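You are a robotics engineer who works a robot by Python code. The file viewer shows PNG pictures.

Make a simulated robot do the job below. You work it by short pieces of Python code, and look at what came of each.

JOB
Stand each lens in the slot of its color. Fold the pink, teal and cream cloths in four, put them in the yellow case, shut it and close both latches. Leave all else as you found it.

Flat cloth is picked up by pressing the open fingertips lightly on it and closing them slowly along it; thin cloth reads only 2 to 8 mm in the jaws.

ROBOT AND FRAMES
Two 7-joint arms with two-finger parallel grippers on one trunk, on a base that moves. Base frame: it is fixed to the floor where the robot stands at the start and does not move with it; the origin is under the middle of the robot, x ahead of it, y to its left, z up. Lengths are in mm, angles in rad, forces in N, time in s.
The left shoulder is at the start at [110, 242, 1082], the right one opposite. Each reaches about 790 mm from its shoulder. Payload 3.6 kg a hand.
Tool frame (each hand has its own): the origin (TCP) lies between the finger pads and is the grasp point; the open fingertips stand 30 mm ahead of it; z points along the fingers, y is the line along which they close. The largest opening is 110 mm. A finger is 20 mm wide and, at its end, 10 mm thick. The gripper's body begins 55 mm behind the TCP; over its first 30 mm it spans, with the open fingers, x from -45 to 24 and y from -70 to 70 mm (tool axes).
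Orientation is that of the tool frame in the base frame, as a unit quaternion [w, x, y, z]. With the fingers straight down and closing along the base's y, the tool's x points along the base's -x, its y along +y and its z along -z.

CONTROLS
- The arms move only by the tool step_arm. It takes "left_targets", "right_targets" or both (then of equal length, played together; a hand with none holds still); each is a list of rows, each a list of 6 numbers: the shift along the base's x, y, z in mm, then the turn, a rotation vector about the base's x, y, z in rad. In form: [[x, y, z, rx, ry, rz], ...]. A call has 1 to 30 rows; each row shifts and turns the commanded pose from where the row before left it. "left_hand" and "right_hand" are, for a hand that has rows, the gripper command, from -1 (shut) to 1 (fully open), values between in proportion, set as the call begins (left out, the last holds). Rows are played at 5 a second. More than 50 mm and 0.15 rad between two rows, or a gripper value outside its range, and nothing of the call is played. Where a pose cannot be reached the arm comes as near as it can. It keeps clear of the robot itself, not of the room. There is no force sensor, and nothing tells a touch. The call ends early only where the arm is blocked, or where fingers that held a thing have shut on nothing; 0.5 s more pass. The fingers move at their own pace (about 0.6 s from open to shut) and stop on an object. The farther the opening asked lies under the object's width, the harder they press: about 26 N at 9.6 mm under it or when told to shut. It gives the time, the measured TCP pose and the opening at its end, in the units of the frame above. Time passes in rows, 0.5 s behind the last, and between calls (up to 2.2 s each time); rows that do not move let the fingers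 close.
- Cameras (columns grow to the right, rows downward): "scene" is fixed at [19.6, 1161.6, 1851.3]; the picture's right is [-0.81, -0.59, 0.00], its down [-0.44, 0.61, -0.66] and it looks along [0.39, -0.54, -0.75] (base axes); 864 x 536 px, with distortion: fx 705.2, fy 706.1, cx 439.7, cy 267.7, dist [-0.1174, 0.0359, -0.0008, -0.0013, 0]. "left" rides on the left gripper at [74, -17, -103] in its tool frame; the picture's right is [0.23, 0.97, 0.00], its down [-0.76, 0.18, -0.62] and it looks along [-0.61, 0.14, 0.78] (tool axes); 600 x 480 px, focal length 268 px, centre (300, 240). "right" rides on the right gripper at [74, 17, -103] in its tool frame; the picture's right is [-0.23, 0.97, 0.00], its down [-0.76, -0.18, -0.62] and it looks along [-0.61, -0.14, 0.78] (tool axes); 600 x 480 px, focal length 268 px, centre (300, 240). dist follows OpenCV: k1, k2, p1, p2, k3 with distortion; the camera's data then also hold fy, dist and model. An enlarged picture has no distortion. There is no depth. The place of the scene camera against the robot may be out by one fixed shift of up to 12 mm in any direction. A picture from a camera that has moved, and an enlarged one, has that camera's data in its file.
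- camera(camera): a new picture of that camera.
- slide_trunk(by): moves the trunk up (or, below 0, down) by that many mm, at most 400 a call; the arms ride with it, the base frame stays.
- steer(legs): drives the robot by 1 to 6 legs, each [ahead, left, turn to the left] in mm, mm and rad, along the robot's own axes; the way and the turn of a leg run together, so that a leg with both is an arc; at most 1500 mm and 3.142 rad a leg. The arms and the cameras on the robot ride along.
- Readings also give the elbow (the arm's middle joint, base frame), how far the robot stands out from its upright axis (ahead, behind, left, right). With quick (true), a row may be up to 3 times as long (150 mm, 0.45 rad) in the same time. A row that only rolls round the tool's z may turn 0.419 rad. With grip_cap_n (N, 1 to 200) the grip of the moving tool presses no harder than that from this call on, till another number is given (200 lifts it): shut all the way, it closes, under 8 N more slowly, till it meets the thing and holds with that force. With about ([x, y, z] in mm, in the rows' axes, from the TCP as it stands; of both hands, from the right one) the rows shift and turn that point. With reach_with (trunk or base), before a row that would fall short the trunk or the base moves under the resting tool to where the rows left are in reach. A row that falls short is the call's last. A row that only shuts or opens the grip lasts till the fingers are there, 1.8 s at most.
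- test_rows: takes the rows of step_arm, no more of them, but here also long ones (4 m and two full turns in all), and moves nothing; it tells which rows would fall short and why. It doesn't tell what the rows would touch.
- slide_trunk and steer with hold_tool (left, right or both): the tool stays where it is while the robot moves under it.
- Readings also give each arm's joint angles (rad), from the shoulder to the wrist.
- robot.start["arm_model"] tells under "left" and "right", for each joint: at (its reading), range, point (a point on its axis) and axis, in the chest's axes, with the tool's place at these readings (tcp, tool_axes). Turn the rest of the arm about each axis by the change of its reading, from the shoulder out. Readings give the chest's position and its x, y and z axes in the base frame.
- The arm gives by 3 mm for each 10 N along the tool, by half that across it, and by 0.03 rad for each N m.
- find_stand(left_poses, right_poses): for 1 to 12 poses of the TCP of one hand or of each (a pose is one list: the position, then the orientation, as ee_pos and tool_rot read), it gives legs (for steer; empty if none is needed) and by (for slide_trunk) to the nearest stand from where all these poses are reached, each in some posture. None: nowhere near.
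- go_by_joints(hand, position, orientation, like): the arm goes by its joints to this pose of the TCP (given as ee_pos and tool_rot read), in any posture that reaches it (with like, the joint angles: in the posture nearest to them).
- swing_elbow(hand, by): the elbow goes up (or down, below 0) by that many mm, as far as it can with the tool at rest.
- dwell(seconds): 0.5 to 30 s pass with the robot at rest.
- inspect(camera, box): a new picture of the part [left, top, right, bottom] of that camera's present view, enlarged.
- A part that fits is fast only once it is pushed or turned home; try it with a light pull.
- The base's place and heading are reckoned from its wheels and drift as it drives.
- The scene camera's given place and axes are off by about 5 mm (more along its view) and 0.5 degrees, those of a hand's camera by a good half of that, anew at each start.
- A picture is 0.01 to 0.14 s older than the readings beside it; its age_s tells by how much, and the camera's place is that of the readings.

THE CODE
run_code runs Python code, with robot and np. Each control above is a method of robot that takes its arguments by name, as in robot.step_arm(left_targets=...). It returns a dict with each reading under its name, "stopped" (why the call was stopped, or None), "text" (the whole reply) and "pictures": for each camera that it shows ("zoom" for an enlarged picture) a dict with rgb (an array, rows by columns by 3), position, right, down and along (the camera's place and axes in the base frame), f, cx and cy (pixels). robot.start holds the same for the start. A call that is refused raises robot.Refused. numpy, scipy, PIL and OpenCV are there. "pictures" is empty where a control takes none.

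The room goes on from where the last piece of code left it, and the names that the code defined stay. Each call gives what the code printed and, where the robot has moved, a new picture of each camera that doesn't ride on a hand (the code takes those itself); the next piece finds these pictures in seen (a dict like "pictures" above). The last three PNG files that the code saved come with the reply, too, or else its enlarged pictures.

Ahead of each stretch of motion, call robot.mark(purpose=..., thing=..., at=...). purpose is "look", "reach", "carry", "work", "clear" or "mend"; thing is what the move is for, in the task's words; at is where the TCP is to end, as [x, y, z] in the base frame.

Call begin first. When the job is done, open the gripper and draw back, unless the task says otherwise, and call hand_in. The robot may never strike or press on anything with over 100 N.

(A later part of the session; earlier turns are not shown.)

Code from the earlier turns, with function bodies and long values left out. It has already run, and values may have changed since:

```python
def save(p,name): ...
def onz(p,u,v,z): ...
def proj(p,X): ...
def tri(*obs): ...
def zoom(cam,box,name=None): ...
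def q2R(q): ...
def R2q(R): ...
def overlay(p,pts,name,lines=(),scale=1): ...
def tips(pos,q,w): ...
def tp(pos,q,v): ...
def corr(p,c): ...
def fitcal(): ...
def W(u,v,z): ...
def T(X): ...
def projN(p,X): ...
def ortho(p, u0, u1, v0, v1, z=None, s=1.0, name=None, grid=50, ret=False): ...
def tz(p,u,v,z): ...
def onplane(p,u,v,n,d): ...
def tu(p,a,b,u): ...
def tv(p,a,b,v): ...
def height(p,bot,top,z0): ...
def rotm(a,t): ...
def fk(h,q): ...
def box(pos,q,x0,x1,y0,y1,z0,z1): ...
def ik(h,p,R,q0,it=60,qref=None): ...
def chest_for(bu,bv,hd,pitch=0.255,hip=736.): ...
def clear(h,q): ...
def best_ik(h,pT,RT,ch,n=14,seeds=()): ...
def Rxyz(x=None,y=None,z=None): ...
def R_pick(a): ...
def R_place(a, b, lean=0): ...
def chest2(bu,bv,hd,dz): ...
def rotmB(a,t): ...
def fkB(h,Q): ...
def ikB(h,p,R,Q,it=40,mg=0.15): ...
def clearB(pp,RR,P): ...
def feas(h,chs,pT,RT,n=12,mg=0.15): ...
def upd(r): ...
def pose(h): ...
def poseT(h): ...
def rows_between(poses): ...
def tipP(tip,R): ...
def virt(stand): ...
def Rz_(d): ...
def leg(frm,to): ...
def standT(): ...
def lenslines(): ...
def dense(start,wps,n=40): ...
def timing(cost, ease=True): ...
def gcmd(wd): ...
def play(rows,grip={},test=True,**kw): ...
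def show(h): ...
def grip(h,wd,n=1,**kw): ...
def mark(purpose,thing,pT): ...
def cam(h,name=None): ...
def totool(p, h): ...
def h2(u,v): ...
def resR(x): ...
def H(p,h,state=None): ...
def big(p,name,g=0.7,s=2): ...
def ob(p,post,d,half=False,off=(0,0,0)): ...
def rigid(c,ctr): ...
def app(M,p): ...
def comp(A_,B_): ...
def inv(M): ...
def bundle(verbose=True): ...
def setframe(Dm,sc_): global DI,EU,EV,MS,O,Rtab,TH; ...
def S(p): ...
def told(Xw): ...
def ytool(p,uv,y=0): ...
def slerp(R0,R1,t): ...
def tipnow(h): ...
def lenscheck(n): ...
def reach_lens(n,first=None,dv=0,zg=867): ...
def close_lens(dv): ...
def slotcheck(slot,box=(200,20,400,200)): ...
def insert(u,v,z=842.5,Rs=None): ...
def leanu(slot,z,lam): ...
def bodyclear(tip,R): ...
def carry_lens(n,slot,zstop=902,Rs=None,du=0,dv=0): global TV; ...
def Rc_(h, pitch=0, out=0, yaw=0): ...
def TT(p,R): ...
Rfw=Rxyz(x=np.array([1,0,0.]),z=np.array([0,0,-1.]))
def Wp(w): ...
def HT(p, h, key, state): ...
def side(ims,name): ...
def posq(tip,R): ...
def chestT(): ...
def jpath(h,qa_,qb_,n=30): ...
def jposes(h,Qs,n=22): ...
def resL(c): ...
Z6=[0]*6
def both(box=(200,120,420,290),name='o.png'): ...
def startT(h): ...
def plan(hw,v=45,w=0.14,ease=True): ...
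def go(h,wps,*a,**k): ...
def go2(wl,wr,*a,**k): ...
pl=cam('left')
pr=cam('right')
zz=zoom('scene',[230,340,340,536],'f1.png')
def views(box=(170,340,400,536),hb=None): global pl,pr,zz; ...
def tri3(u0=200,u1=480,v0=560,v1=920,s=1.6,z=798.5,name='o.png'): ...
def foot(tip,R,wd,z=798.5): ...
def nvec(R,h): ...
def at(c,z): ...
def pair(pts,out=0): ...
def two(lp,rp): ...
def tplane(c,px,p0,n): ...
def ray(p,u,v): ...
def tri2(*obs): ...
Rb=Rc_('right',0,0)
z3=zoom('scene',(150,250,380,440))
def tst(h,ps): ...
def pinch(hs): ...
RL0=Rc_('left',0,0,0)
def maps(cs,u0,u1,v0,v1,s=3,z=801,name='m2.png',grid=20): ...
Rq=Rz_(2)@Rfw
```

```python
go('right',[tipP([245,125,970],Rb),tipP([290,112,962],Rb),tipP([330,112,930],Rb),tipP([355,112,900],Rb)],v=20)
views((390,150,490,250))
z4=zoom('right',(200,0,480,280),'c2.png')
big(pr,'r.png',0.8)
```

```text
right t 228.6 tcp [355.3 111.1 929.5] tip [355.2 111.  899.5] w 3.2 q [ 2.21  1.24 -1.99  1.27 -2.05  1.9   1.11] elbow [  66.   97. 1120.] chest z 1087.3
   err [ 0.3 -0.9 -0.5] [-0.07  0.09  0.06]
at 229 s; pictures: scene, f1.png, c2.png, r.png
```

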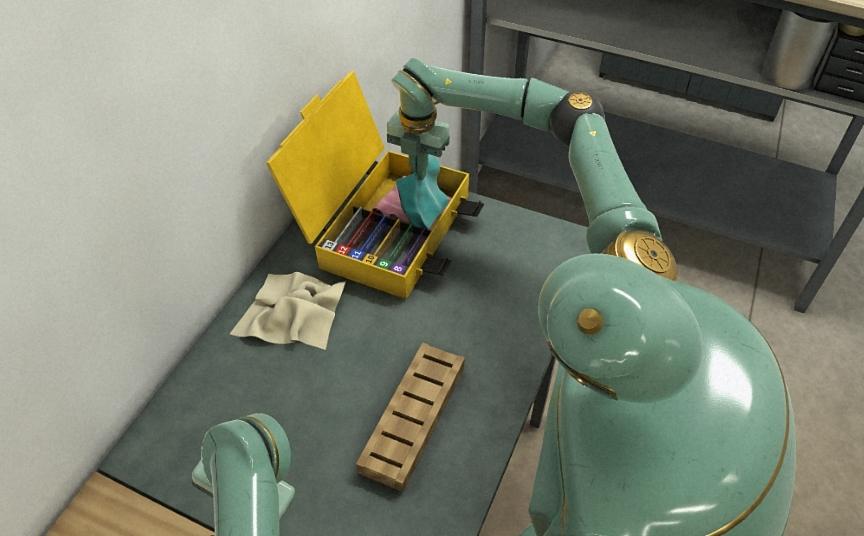

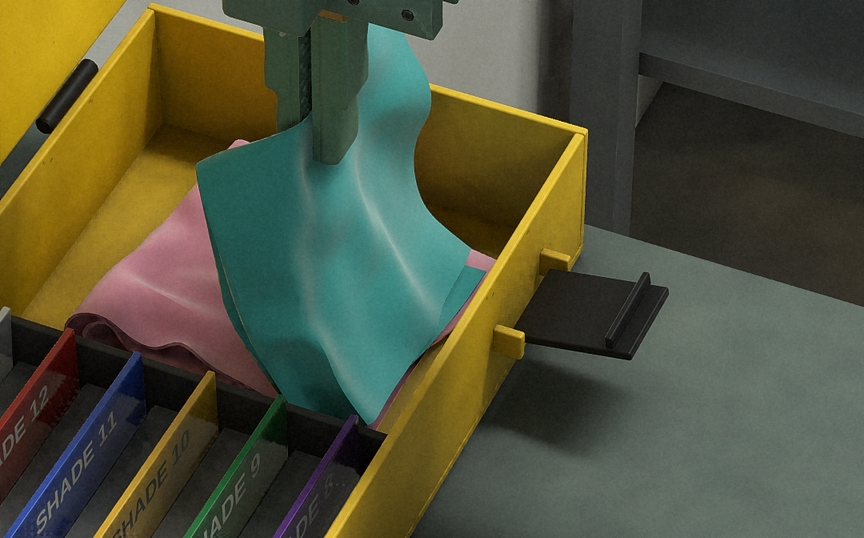

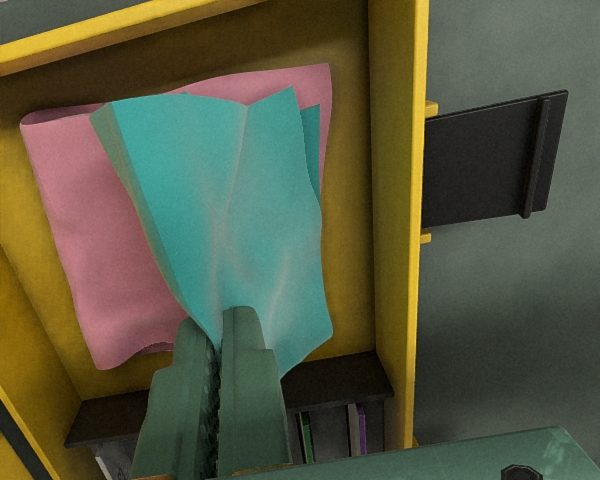

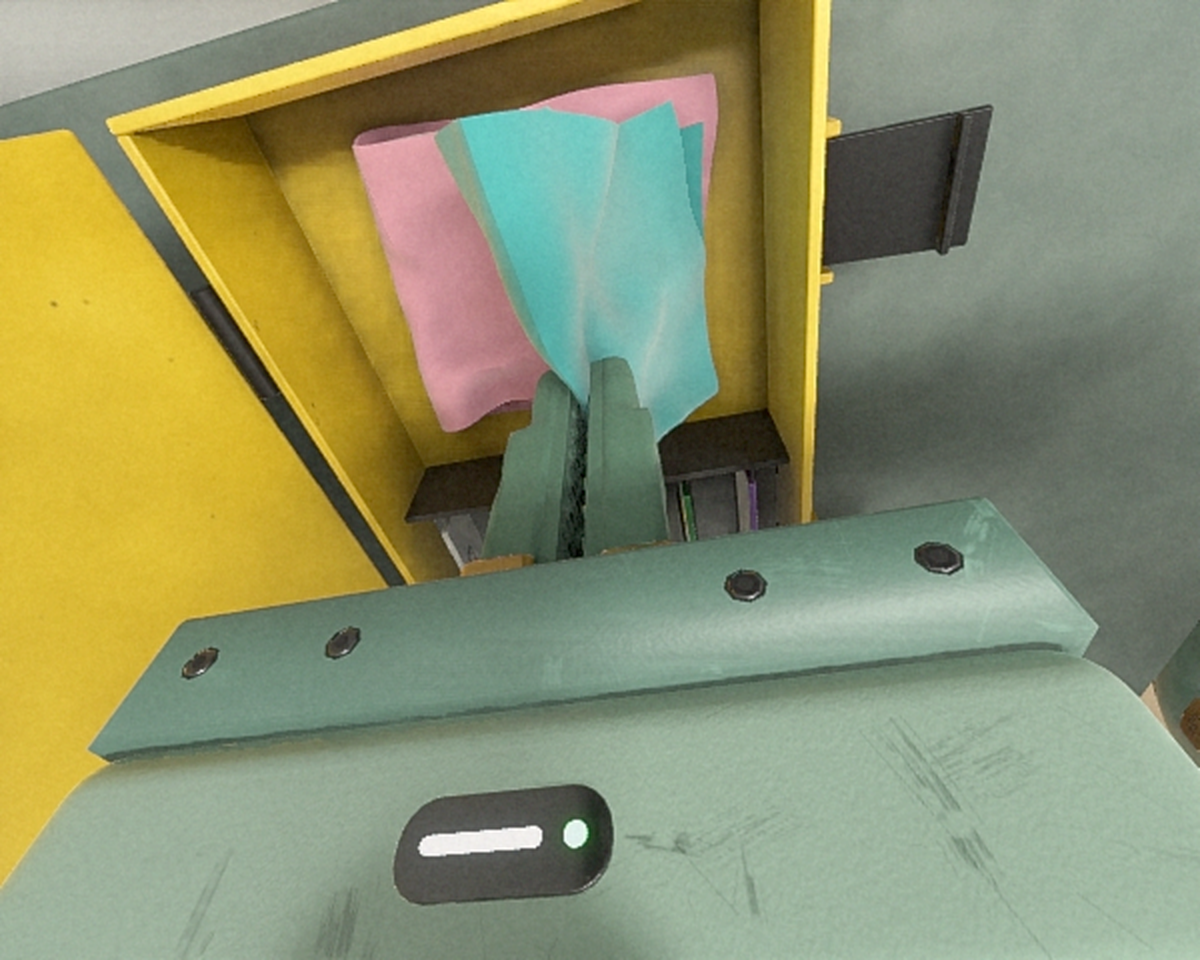

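```python
go('right',[tipP([385,112,868],Rb),tipP([405,112,842],Rb),tipP([415,112,822],Rb)],v=16)
mark('clear','teal cloth',tipP([350,130,930],Rb)[0])
r_=robot.step_arm(right_targets=[Z6],right_hand=gcmd(38),grip_cap_n=200); upd(r_); show('right')
views((370,150,480,250))
big(pr,'r.png',0.8)
```

```text
right t 230.6 tcp [414.9 111.8 852.2] tip [414.9 111.8 822.2] w 3.2 q [ 1.9   0.99 -1.92  0.86 -1.86  1.67  1.05] elbow [ 131.  146. 1088.] chest z 1087.3
   err [-0.1 -0.2  0.2] [-0.07  0.09  0.06]
right t 231.2 tcp [415.1 112.6 852.6] tip [415.  112.5 822.6] w 38.3 q [ 1.91  0.99 -1.92  0.86 -1.86  1.67  1.05] elbow [ 131.  146. 1089.] chest z 1087.2
at 231 s; pictures: scene, o.png, f1.png, r.png
```

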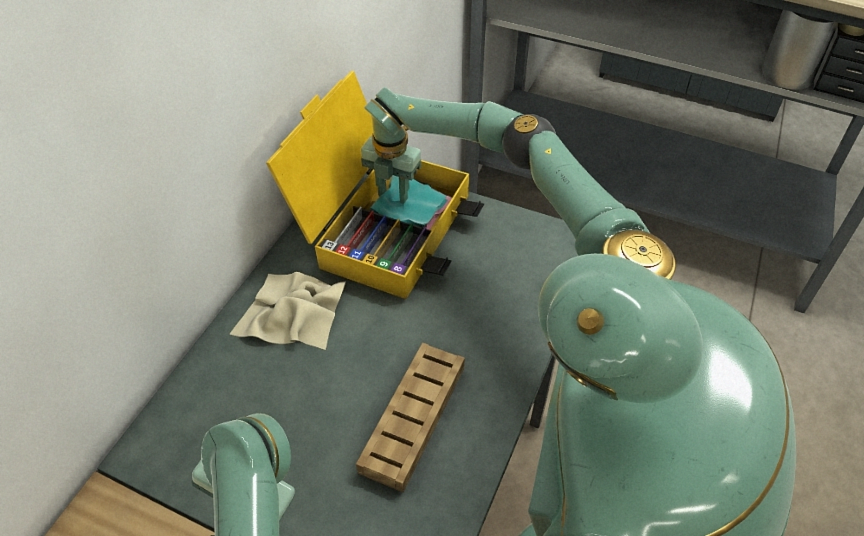

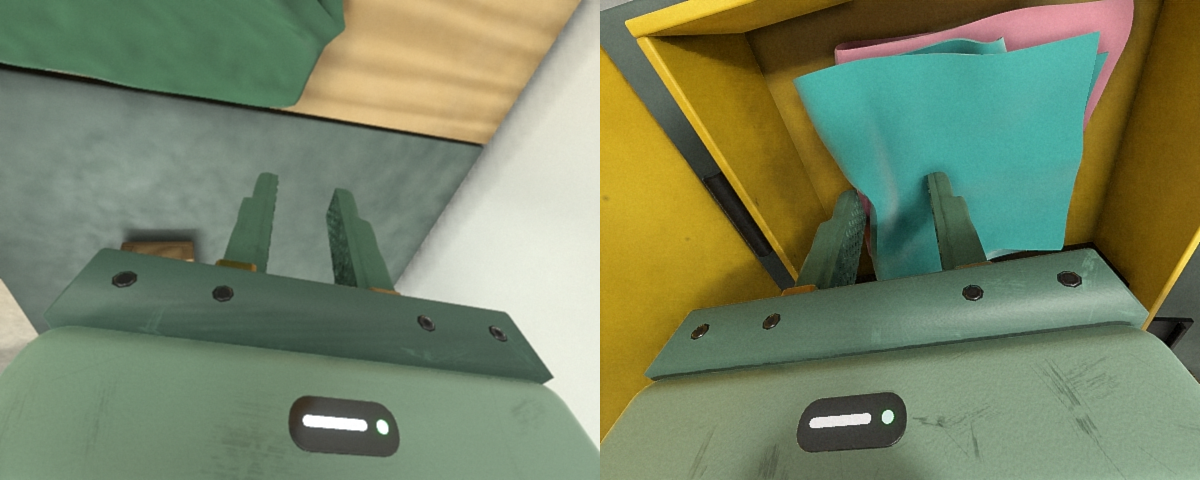

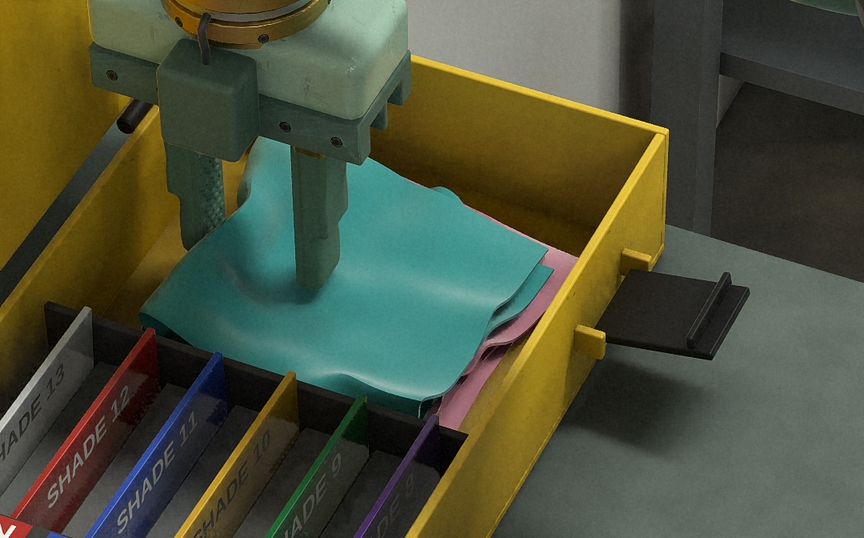

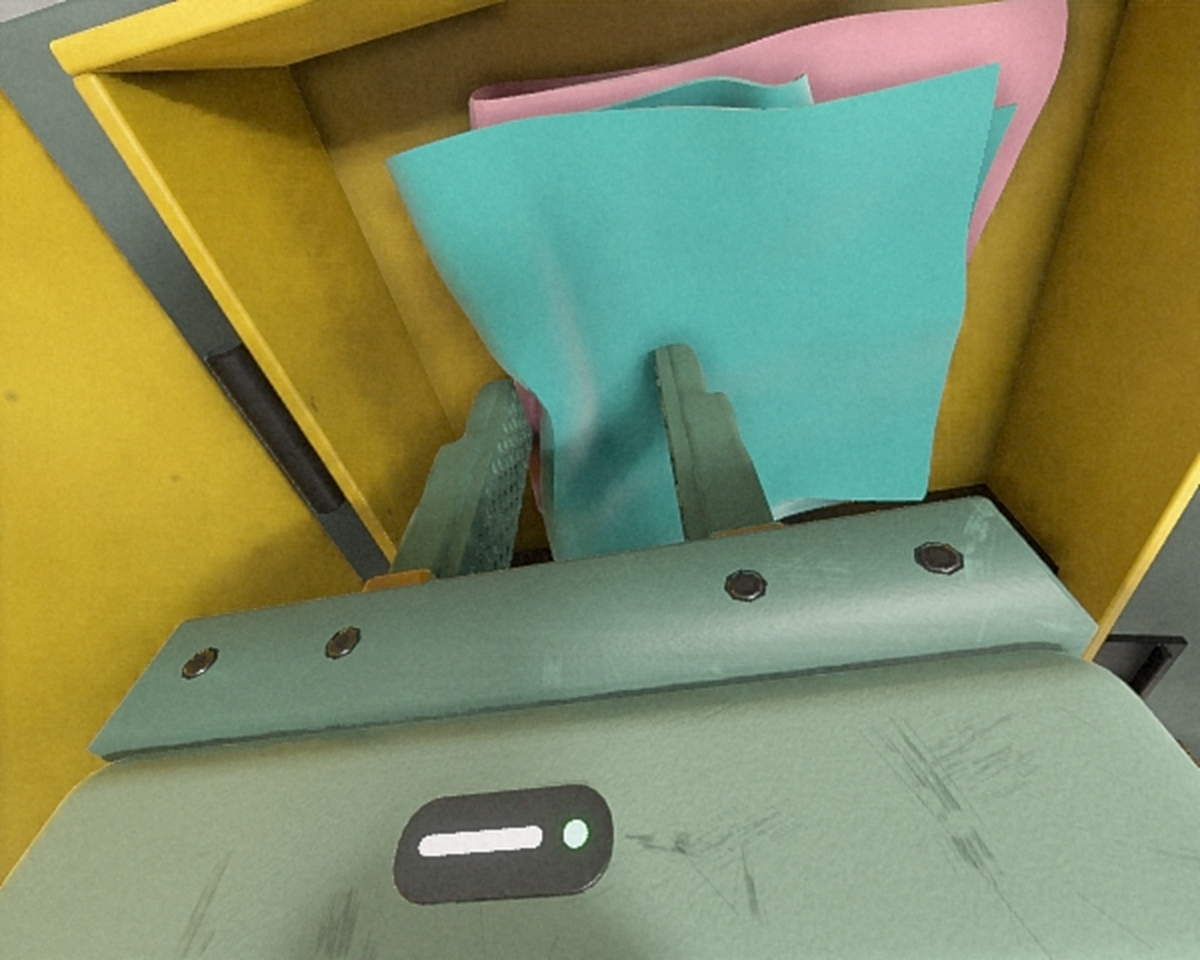

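```python
go('right',[tipP([413,112,858],Rb),tipP([385,105,905],Rb)],v=30)
views((370,160,480,250))
big(pr,'r.png',0.8)
z4=zoom('right',(120,0,420,200),'c2.png')
ortho(H(pr,'right'),270,490,10,230,z=820,s=3.5,name='m.png',grid=20)
```

```text
right t 232.6 tcp [384.8 104.7 934.9] tip [385.  104.8 904.9] w 38.3 q [ 2.16  1.13 -1.97  1.07 -2.    1.88  1.03] elbow [  94.  117. 1124.] chest z 1087.2
   err [-0.2 -0.3 -0.1] [ 0.12 -0.34 -0.36]
at 233 s; pictures: scene, r.png, c2.png, m.png
```

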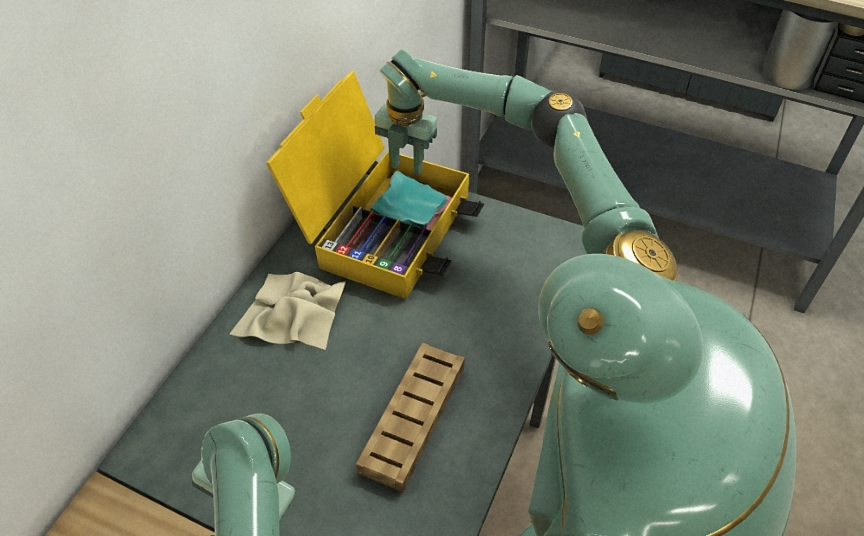

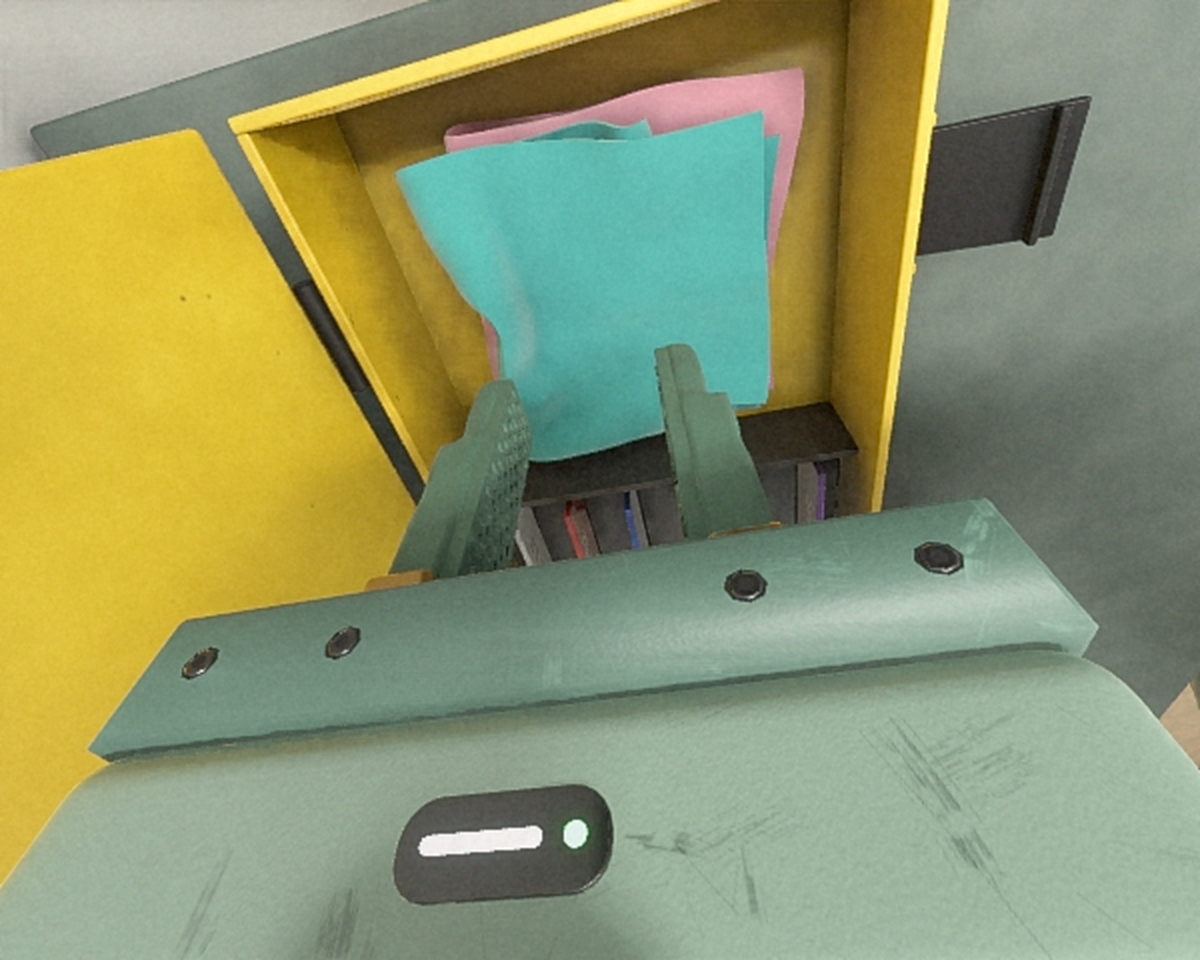

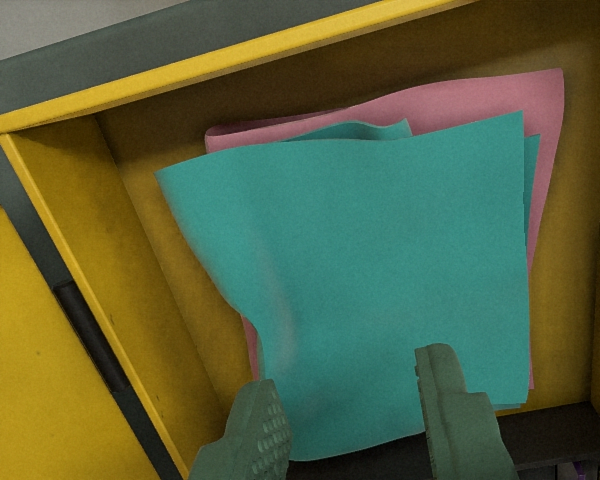

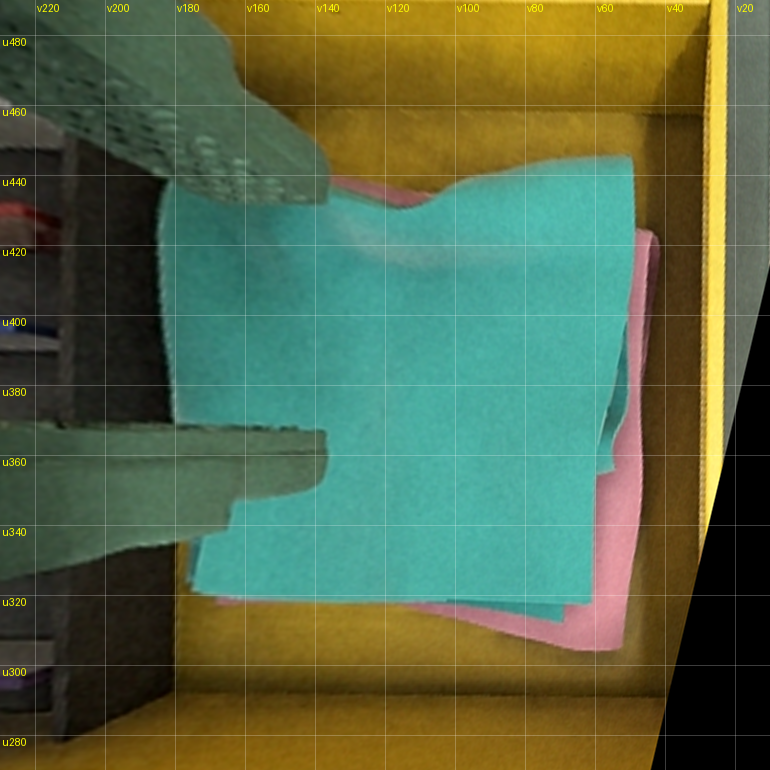

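```python
Rn=Rc_('right',0,0,-25); print(Rn[:,1])
mark('reach','cream cloth',tipP([403,471,797],Rn)[0])
go('right',[tipP([380,200,915],Rb),tipP([385,360,905],Rc_('right',0,0,-12)),tipP([400,468,855],Rn)],grip=48,v=45)
views((220,260,360,370))
big(pr,'r.png',0.8)
maps([S(z3),H(pr,'right')],340,580,320,560,s=3.5,z=800.5)
```

```text
[-0.91  0.42  0.  ]
right t 235.1 tcp [399.4 468.9 885.1] tip [399.3 468.9 855.1] w 48.3 q [ 1.93  0.56 -1.77  1.35 -1.99  1.76  2.37] elbow [ 201.  261. 1106.] chest z 1086.3
   err [-0.6  0.9  0.1] [0.   0.26 0.13]
at 235 s; pictures: scene, f1.png, r.png, m2.png
```

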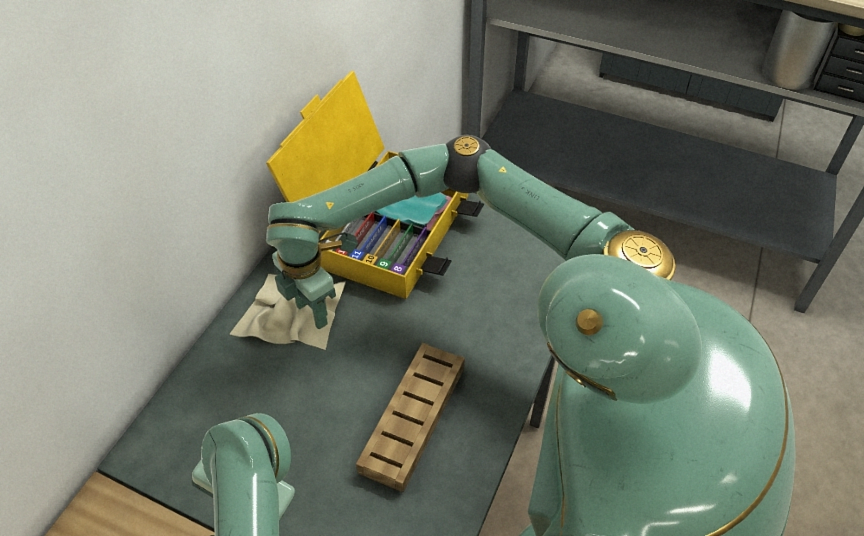

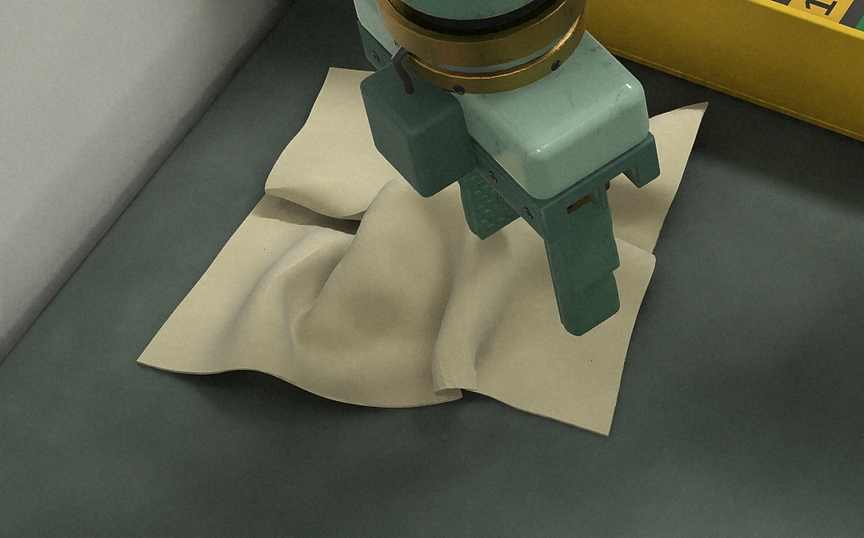

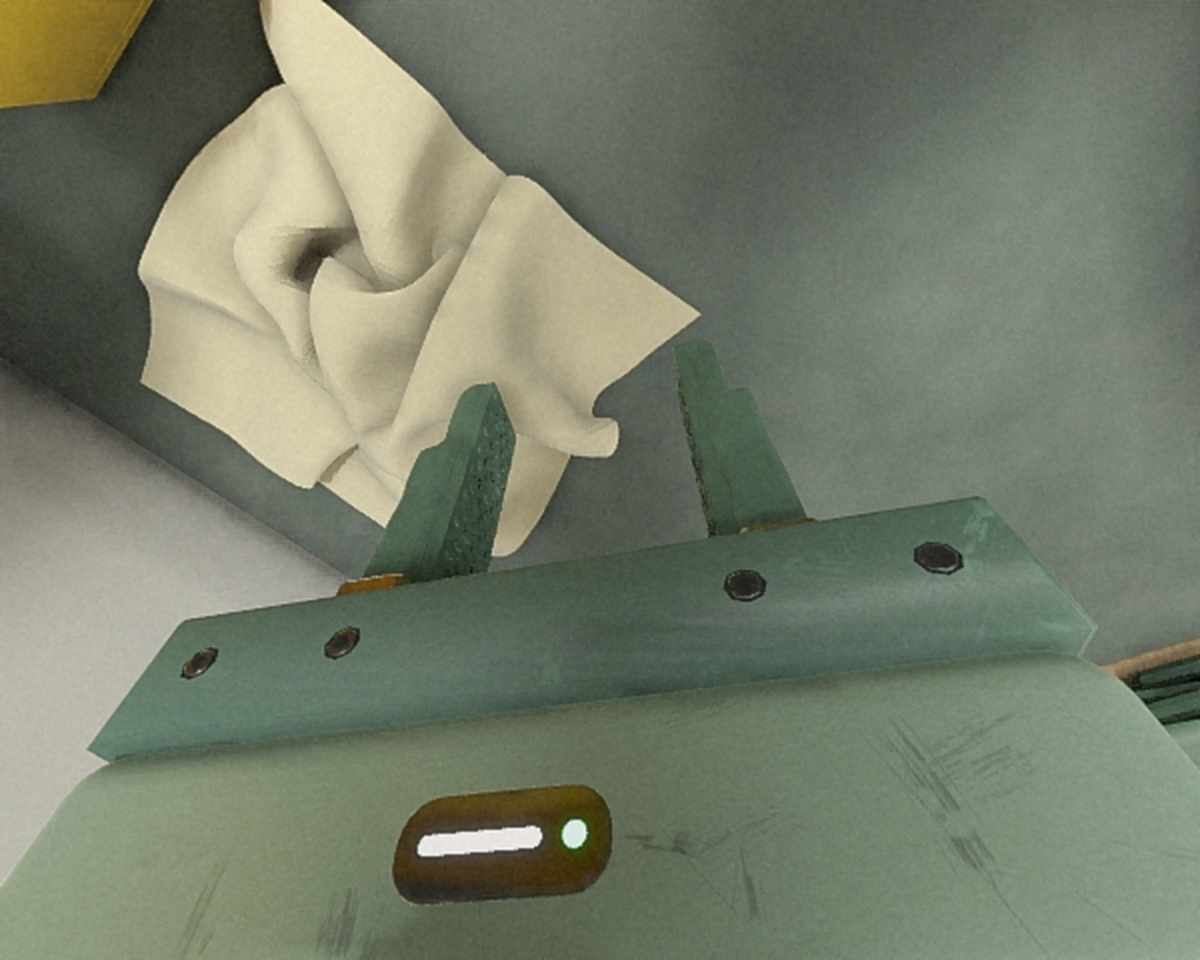

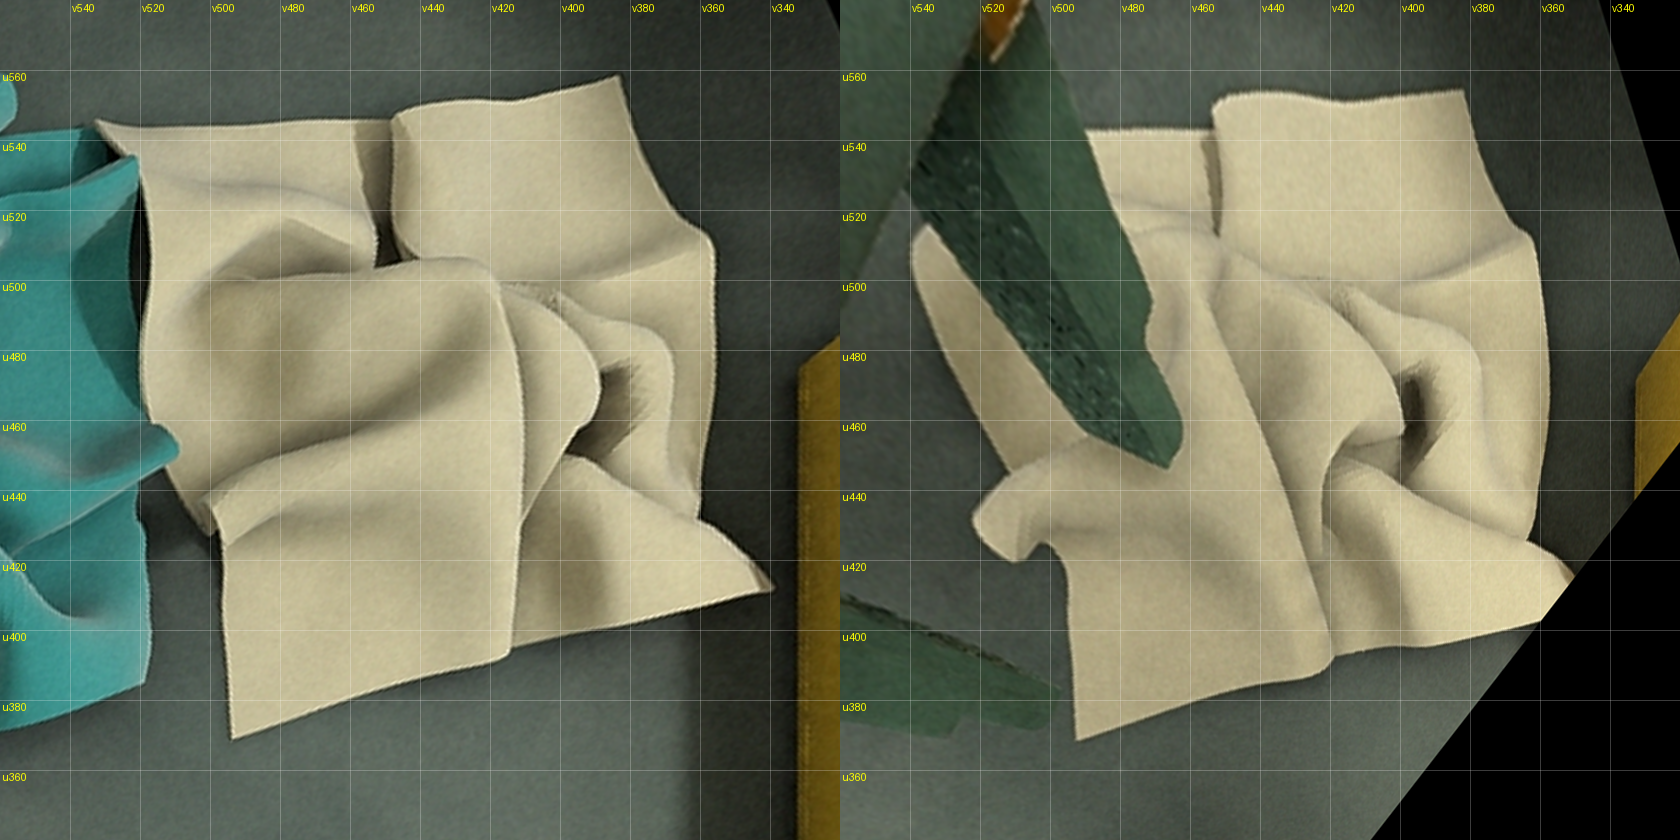

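```python
go('right',[tipP([403,471,815],Rn),tipP([403,471,797.0],Rn)],v=20)
mark('work','cream cloth',tipP([403,471,797],Rn)[0])
pinch(['right'])
views((220,260,360,370))
big(pr,'r.png',0.8)
```

```text
right t 236.4 tcp [404.  470.  829.2] tip [404.  470.  799.2] w 48.3 q [ 1.82  0.54 -1.77  1.3  -2.02  1.65  2.4 ] elbow [ 204.  267. 1074.] chest z 1086.4
   err [ 1.  -1.   2.2] [0.   0.   0.13]
right t 241.4 tcp [403.7 470.2 829.2] tip [403.8 470.3 799.2] w 1.9 q [ 1.82  0.54 -1.76  1.3  -2.02  1.64  2.41] elbow [ 203.  267. 1073.] chest z 1086.4
at 241 s; pictures: scene, o.png, f1.png, r.png
```

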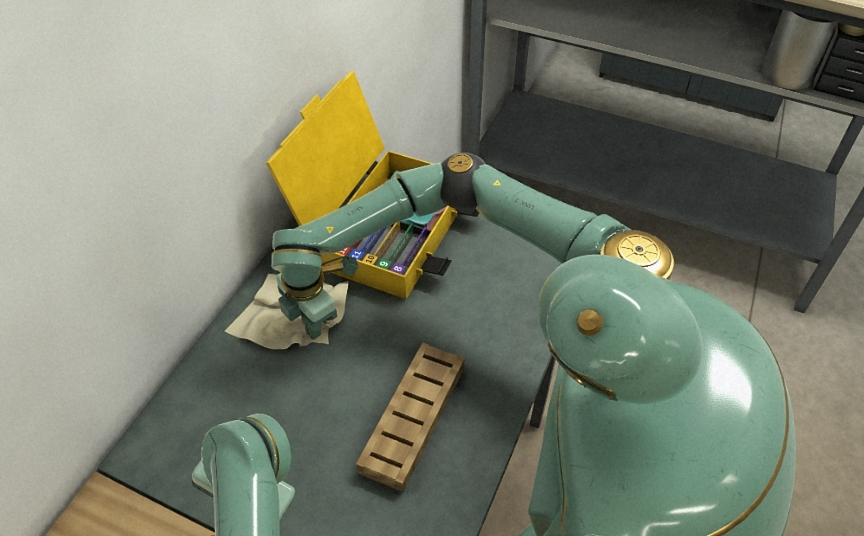

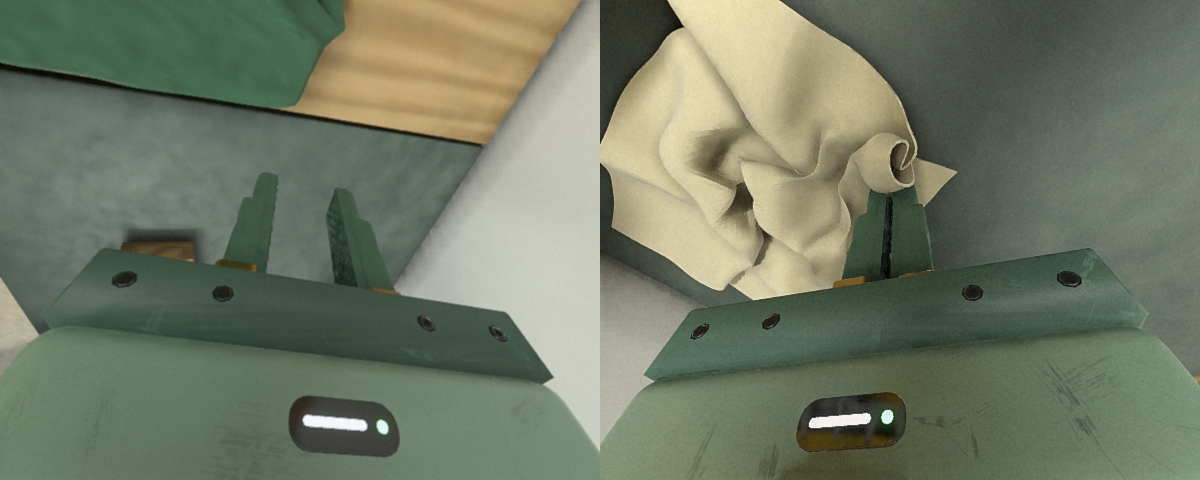

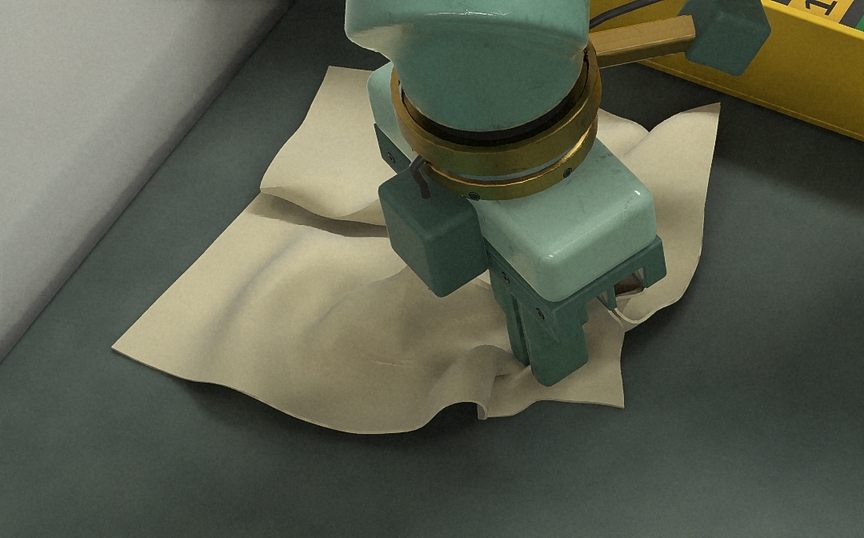

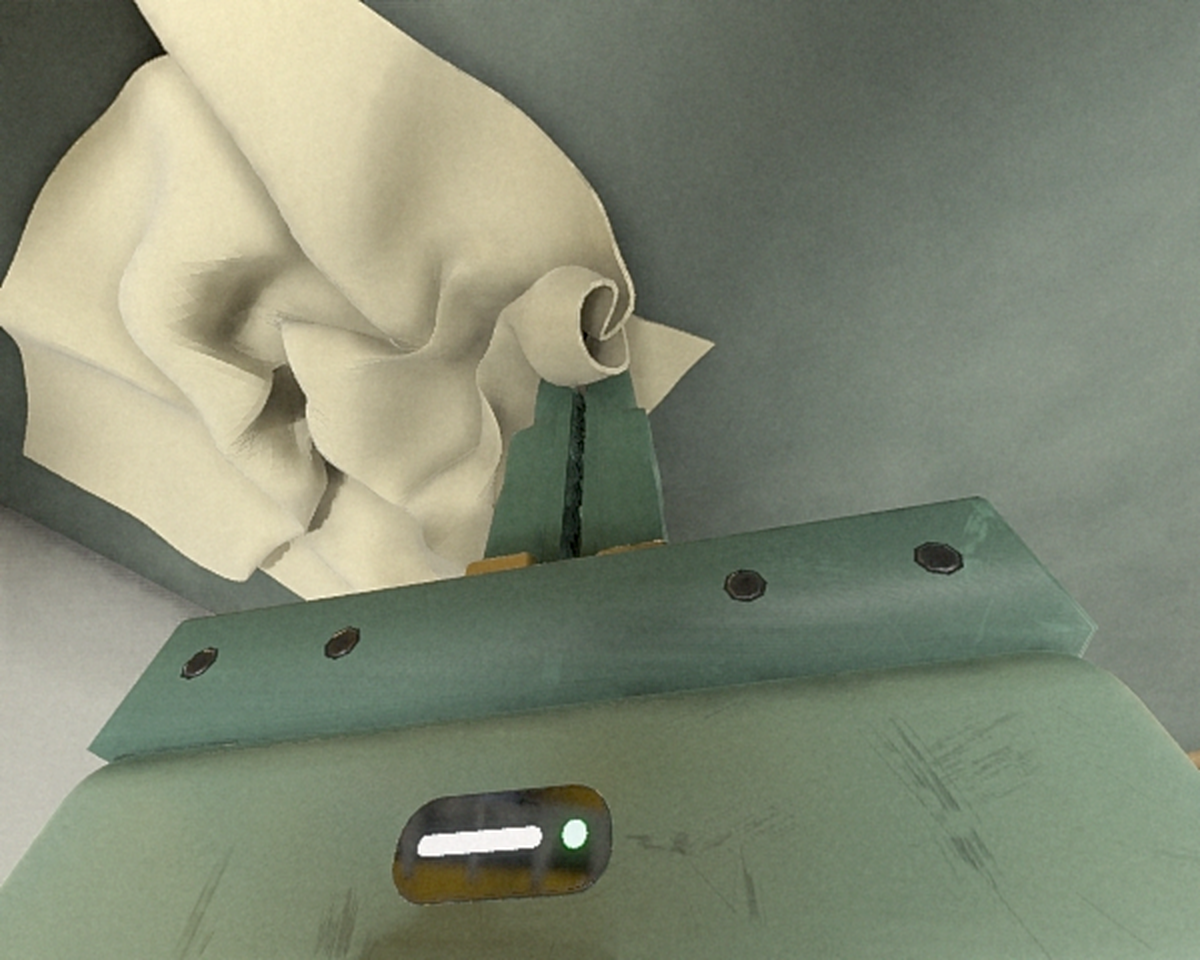

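```python
mark('work','cream cloth',tipP([295,650,815],Rb)[0])
go('right',[tipP([390,490,830],Rn),tipP([355,545,850],Rc_('right',0,0,-20)),tipP([325,595,835],Rc_('right',0,0,-15))],v=20)
views((200,260,400,450))
big(pr,'r.png',0.8)
maps([S(zz),H(pr,'right')],240,580,330,670,s=2.6,z=800.5)
```

```text
right t 244.1 tcp [325.7 594.8 865.6] tip [325.7 594.8 835.6] w 1.9 q [ 1.87  0.34 -1.72  1.49 -2.05  1.73  2.58] elbow [ 217.  328. 1092.] chest z 1086.3
   err [ 0.7 -0.2  0.6] [-0.16  0.04  0.11]
at 244 s; pictures: scene, f1.png, r.png, m2.png
```

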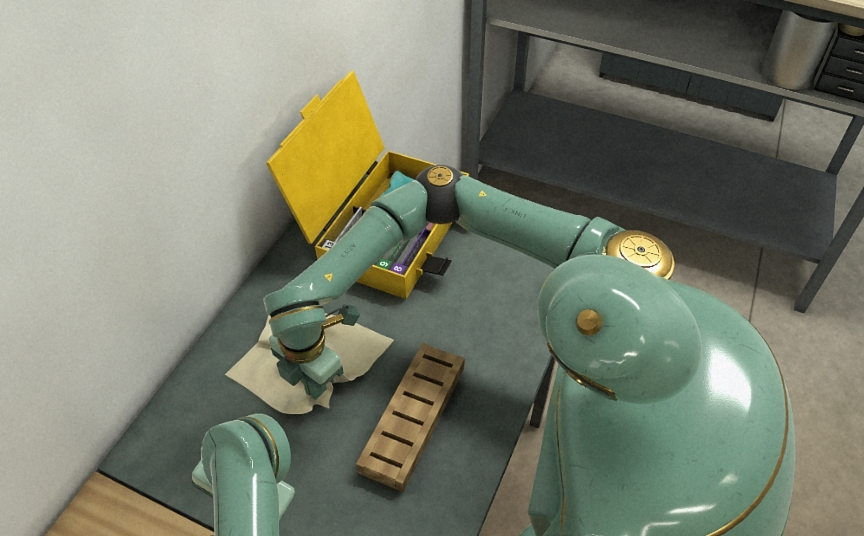

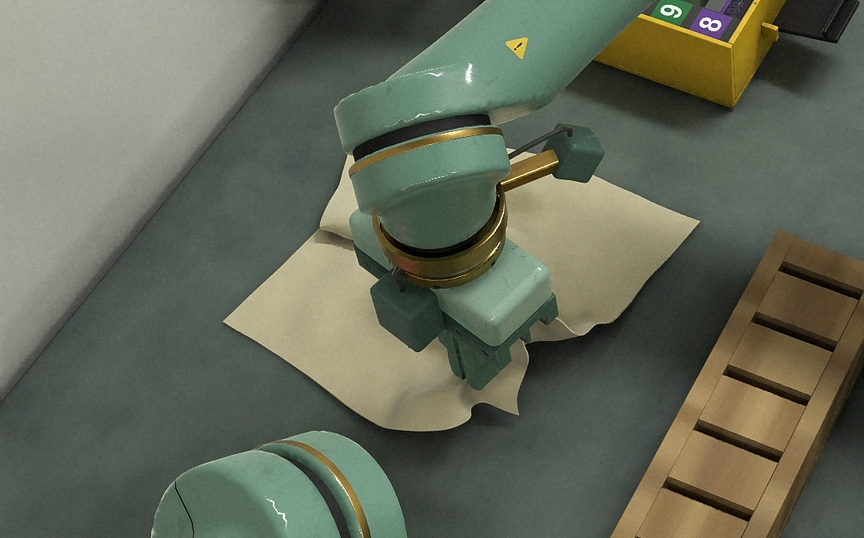

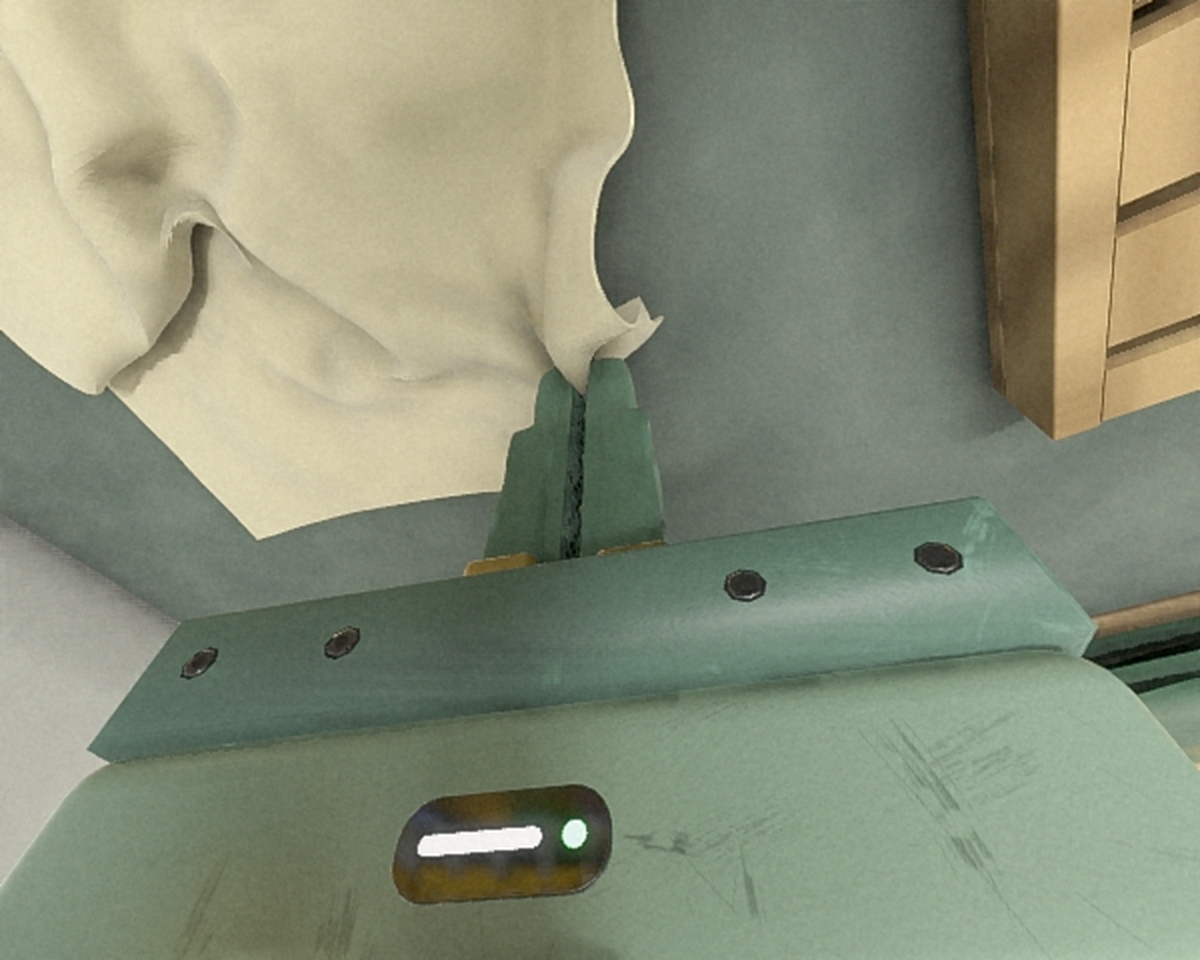

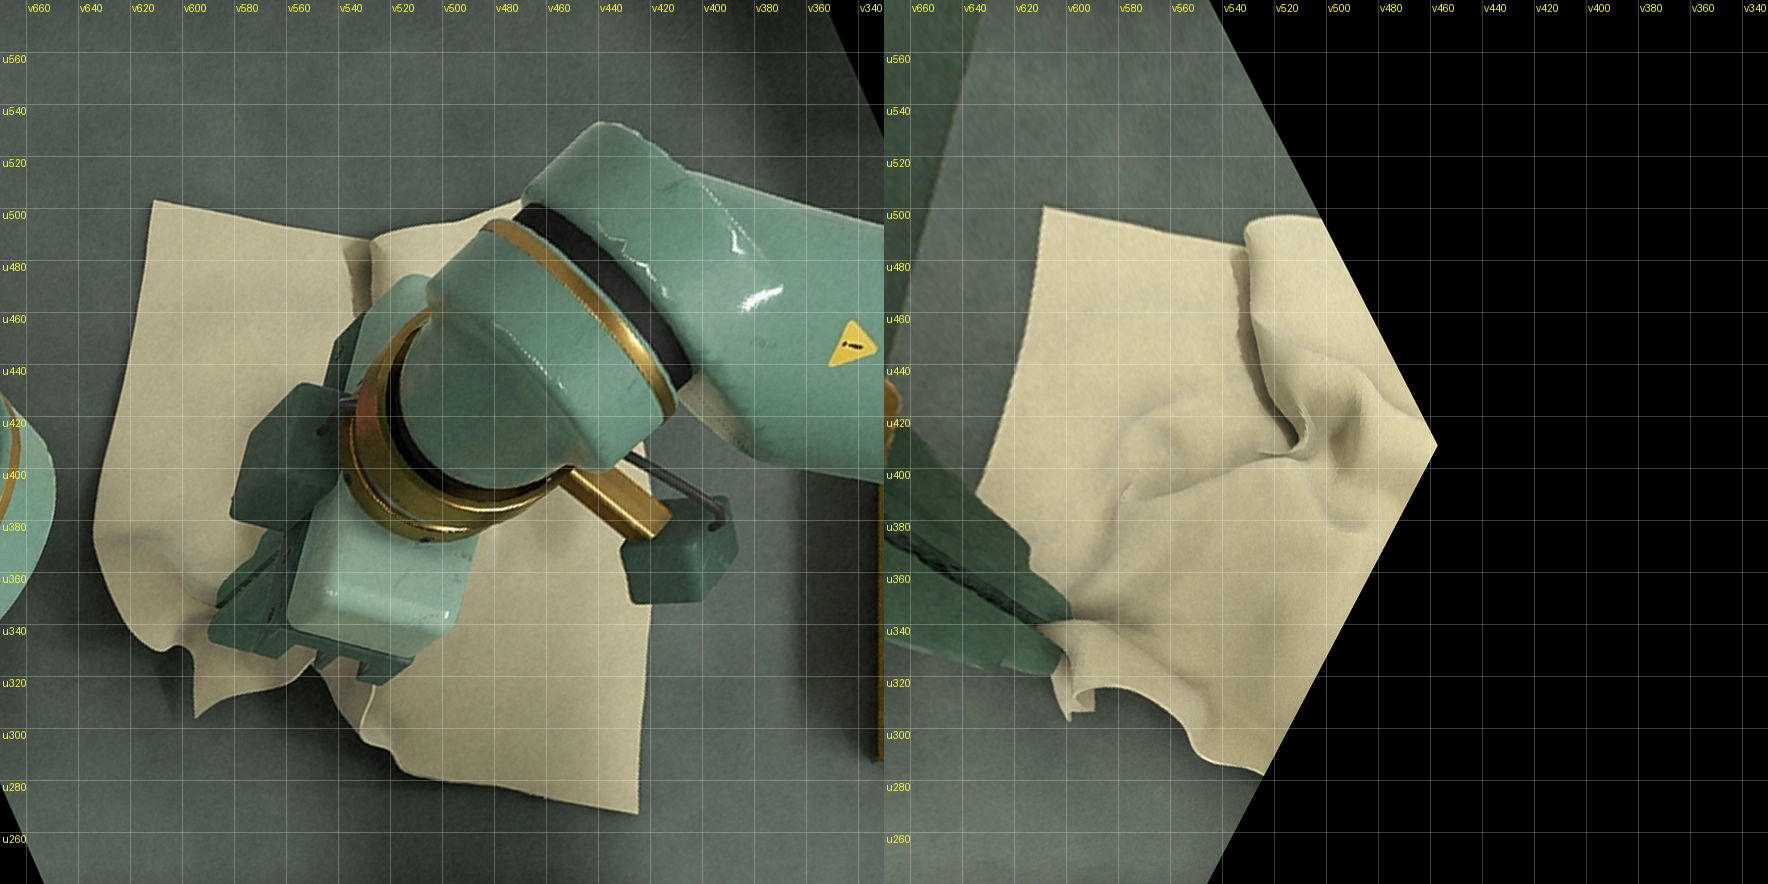

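```python
Rm=Rc_('right',0,0,-12)
go('right',[tipP([303,642,812],Rm)],v=18)
mark('reach','cream cloth',tipP([367,478,797],Rb)[0])
r_=robot.step_arm(right_targets=[Z6],right_hand=gcmd(48),grip_cap_n=200); upd(r_)
wl=[tipP([280,840,950],Rc_('left',12,0)),tipP([330,760,900],Rc_('left',5,0)),tipP([362,672,860],RL0)]
wr=[tipP([303,640,855],Rm),tipP([335,560,868],Rc_('right',0,0,-5)),tipP([365,476,860],Rb)]
go2(wl,wr,gl=48,v=38)
views((200,260,400,450))
big(pl,'l.png',0.8);big(pr,'r.png',0.8)
maps([H(pl,'left'),S(zz),H(pr,'right')],220,540,420,720,s=2.2,z=800)
```

```text
right t 245.7 tcp [303.1 641.5 841.6] tip [303.1 641.6 811.6] w 1.9 q [ 1.82  0.22 -1.72  1.45 -2.08  1.7   2.65] elbow [ 219.  368. 1076.] chest z 1086.3
   err [ 0.1 -0.5 -0.4] [ 0.16 -0.04 -0.46]
left t 249.3 tcp [362.  671.9 890.1] tip [362.  672.  860.1] w 48.3 q [ 1.94  0.03 -1.8   1.03 -1.88  1.73  1.88] elbow [ 149.  865. 1113.] chest z 1087.2
   err [ 0.  -0.1  0.1] [0.09 0.07 0.06]
right t 249.3 tcp [364.7 476.3 889.9] tip [364.8 476.3 859.9] w 48.1 q [ 1.97  0.62 -1.8   1.54 -1.98  1.72  2.09] elbow [ 193.  244. 1116.] chest z 1087.2
   err [-0.3  0.3 -0.1] [ 0.12 -0.34 -0.36]
at 249 s; pictures: scene, l.png, r.png, m2.png
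```

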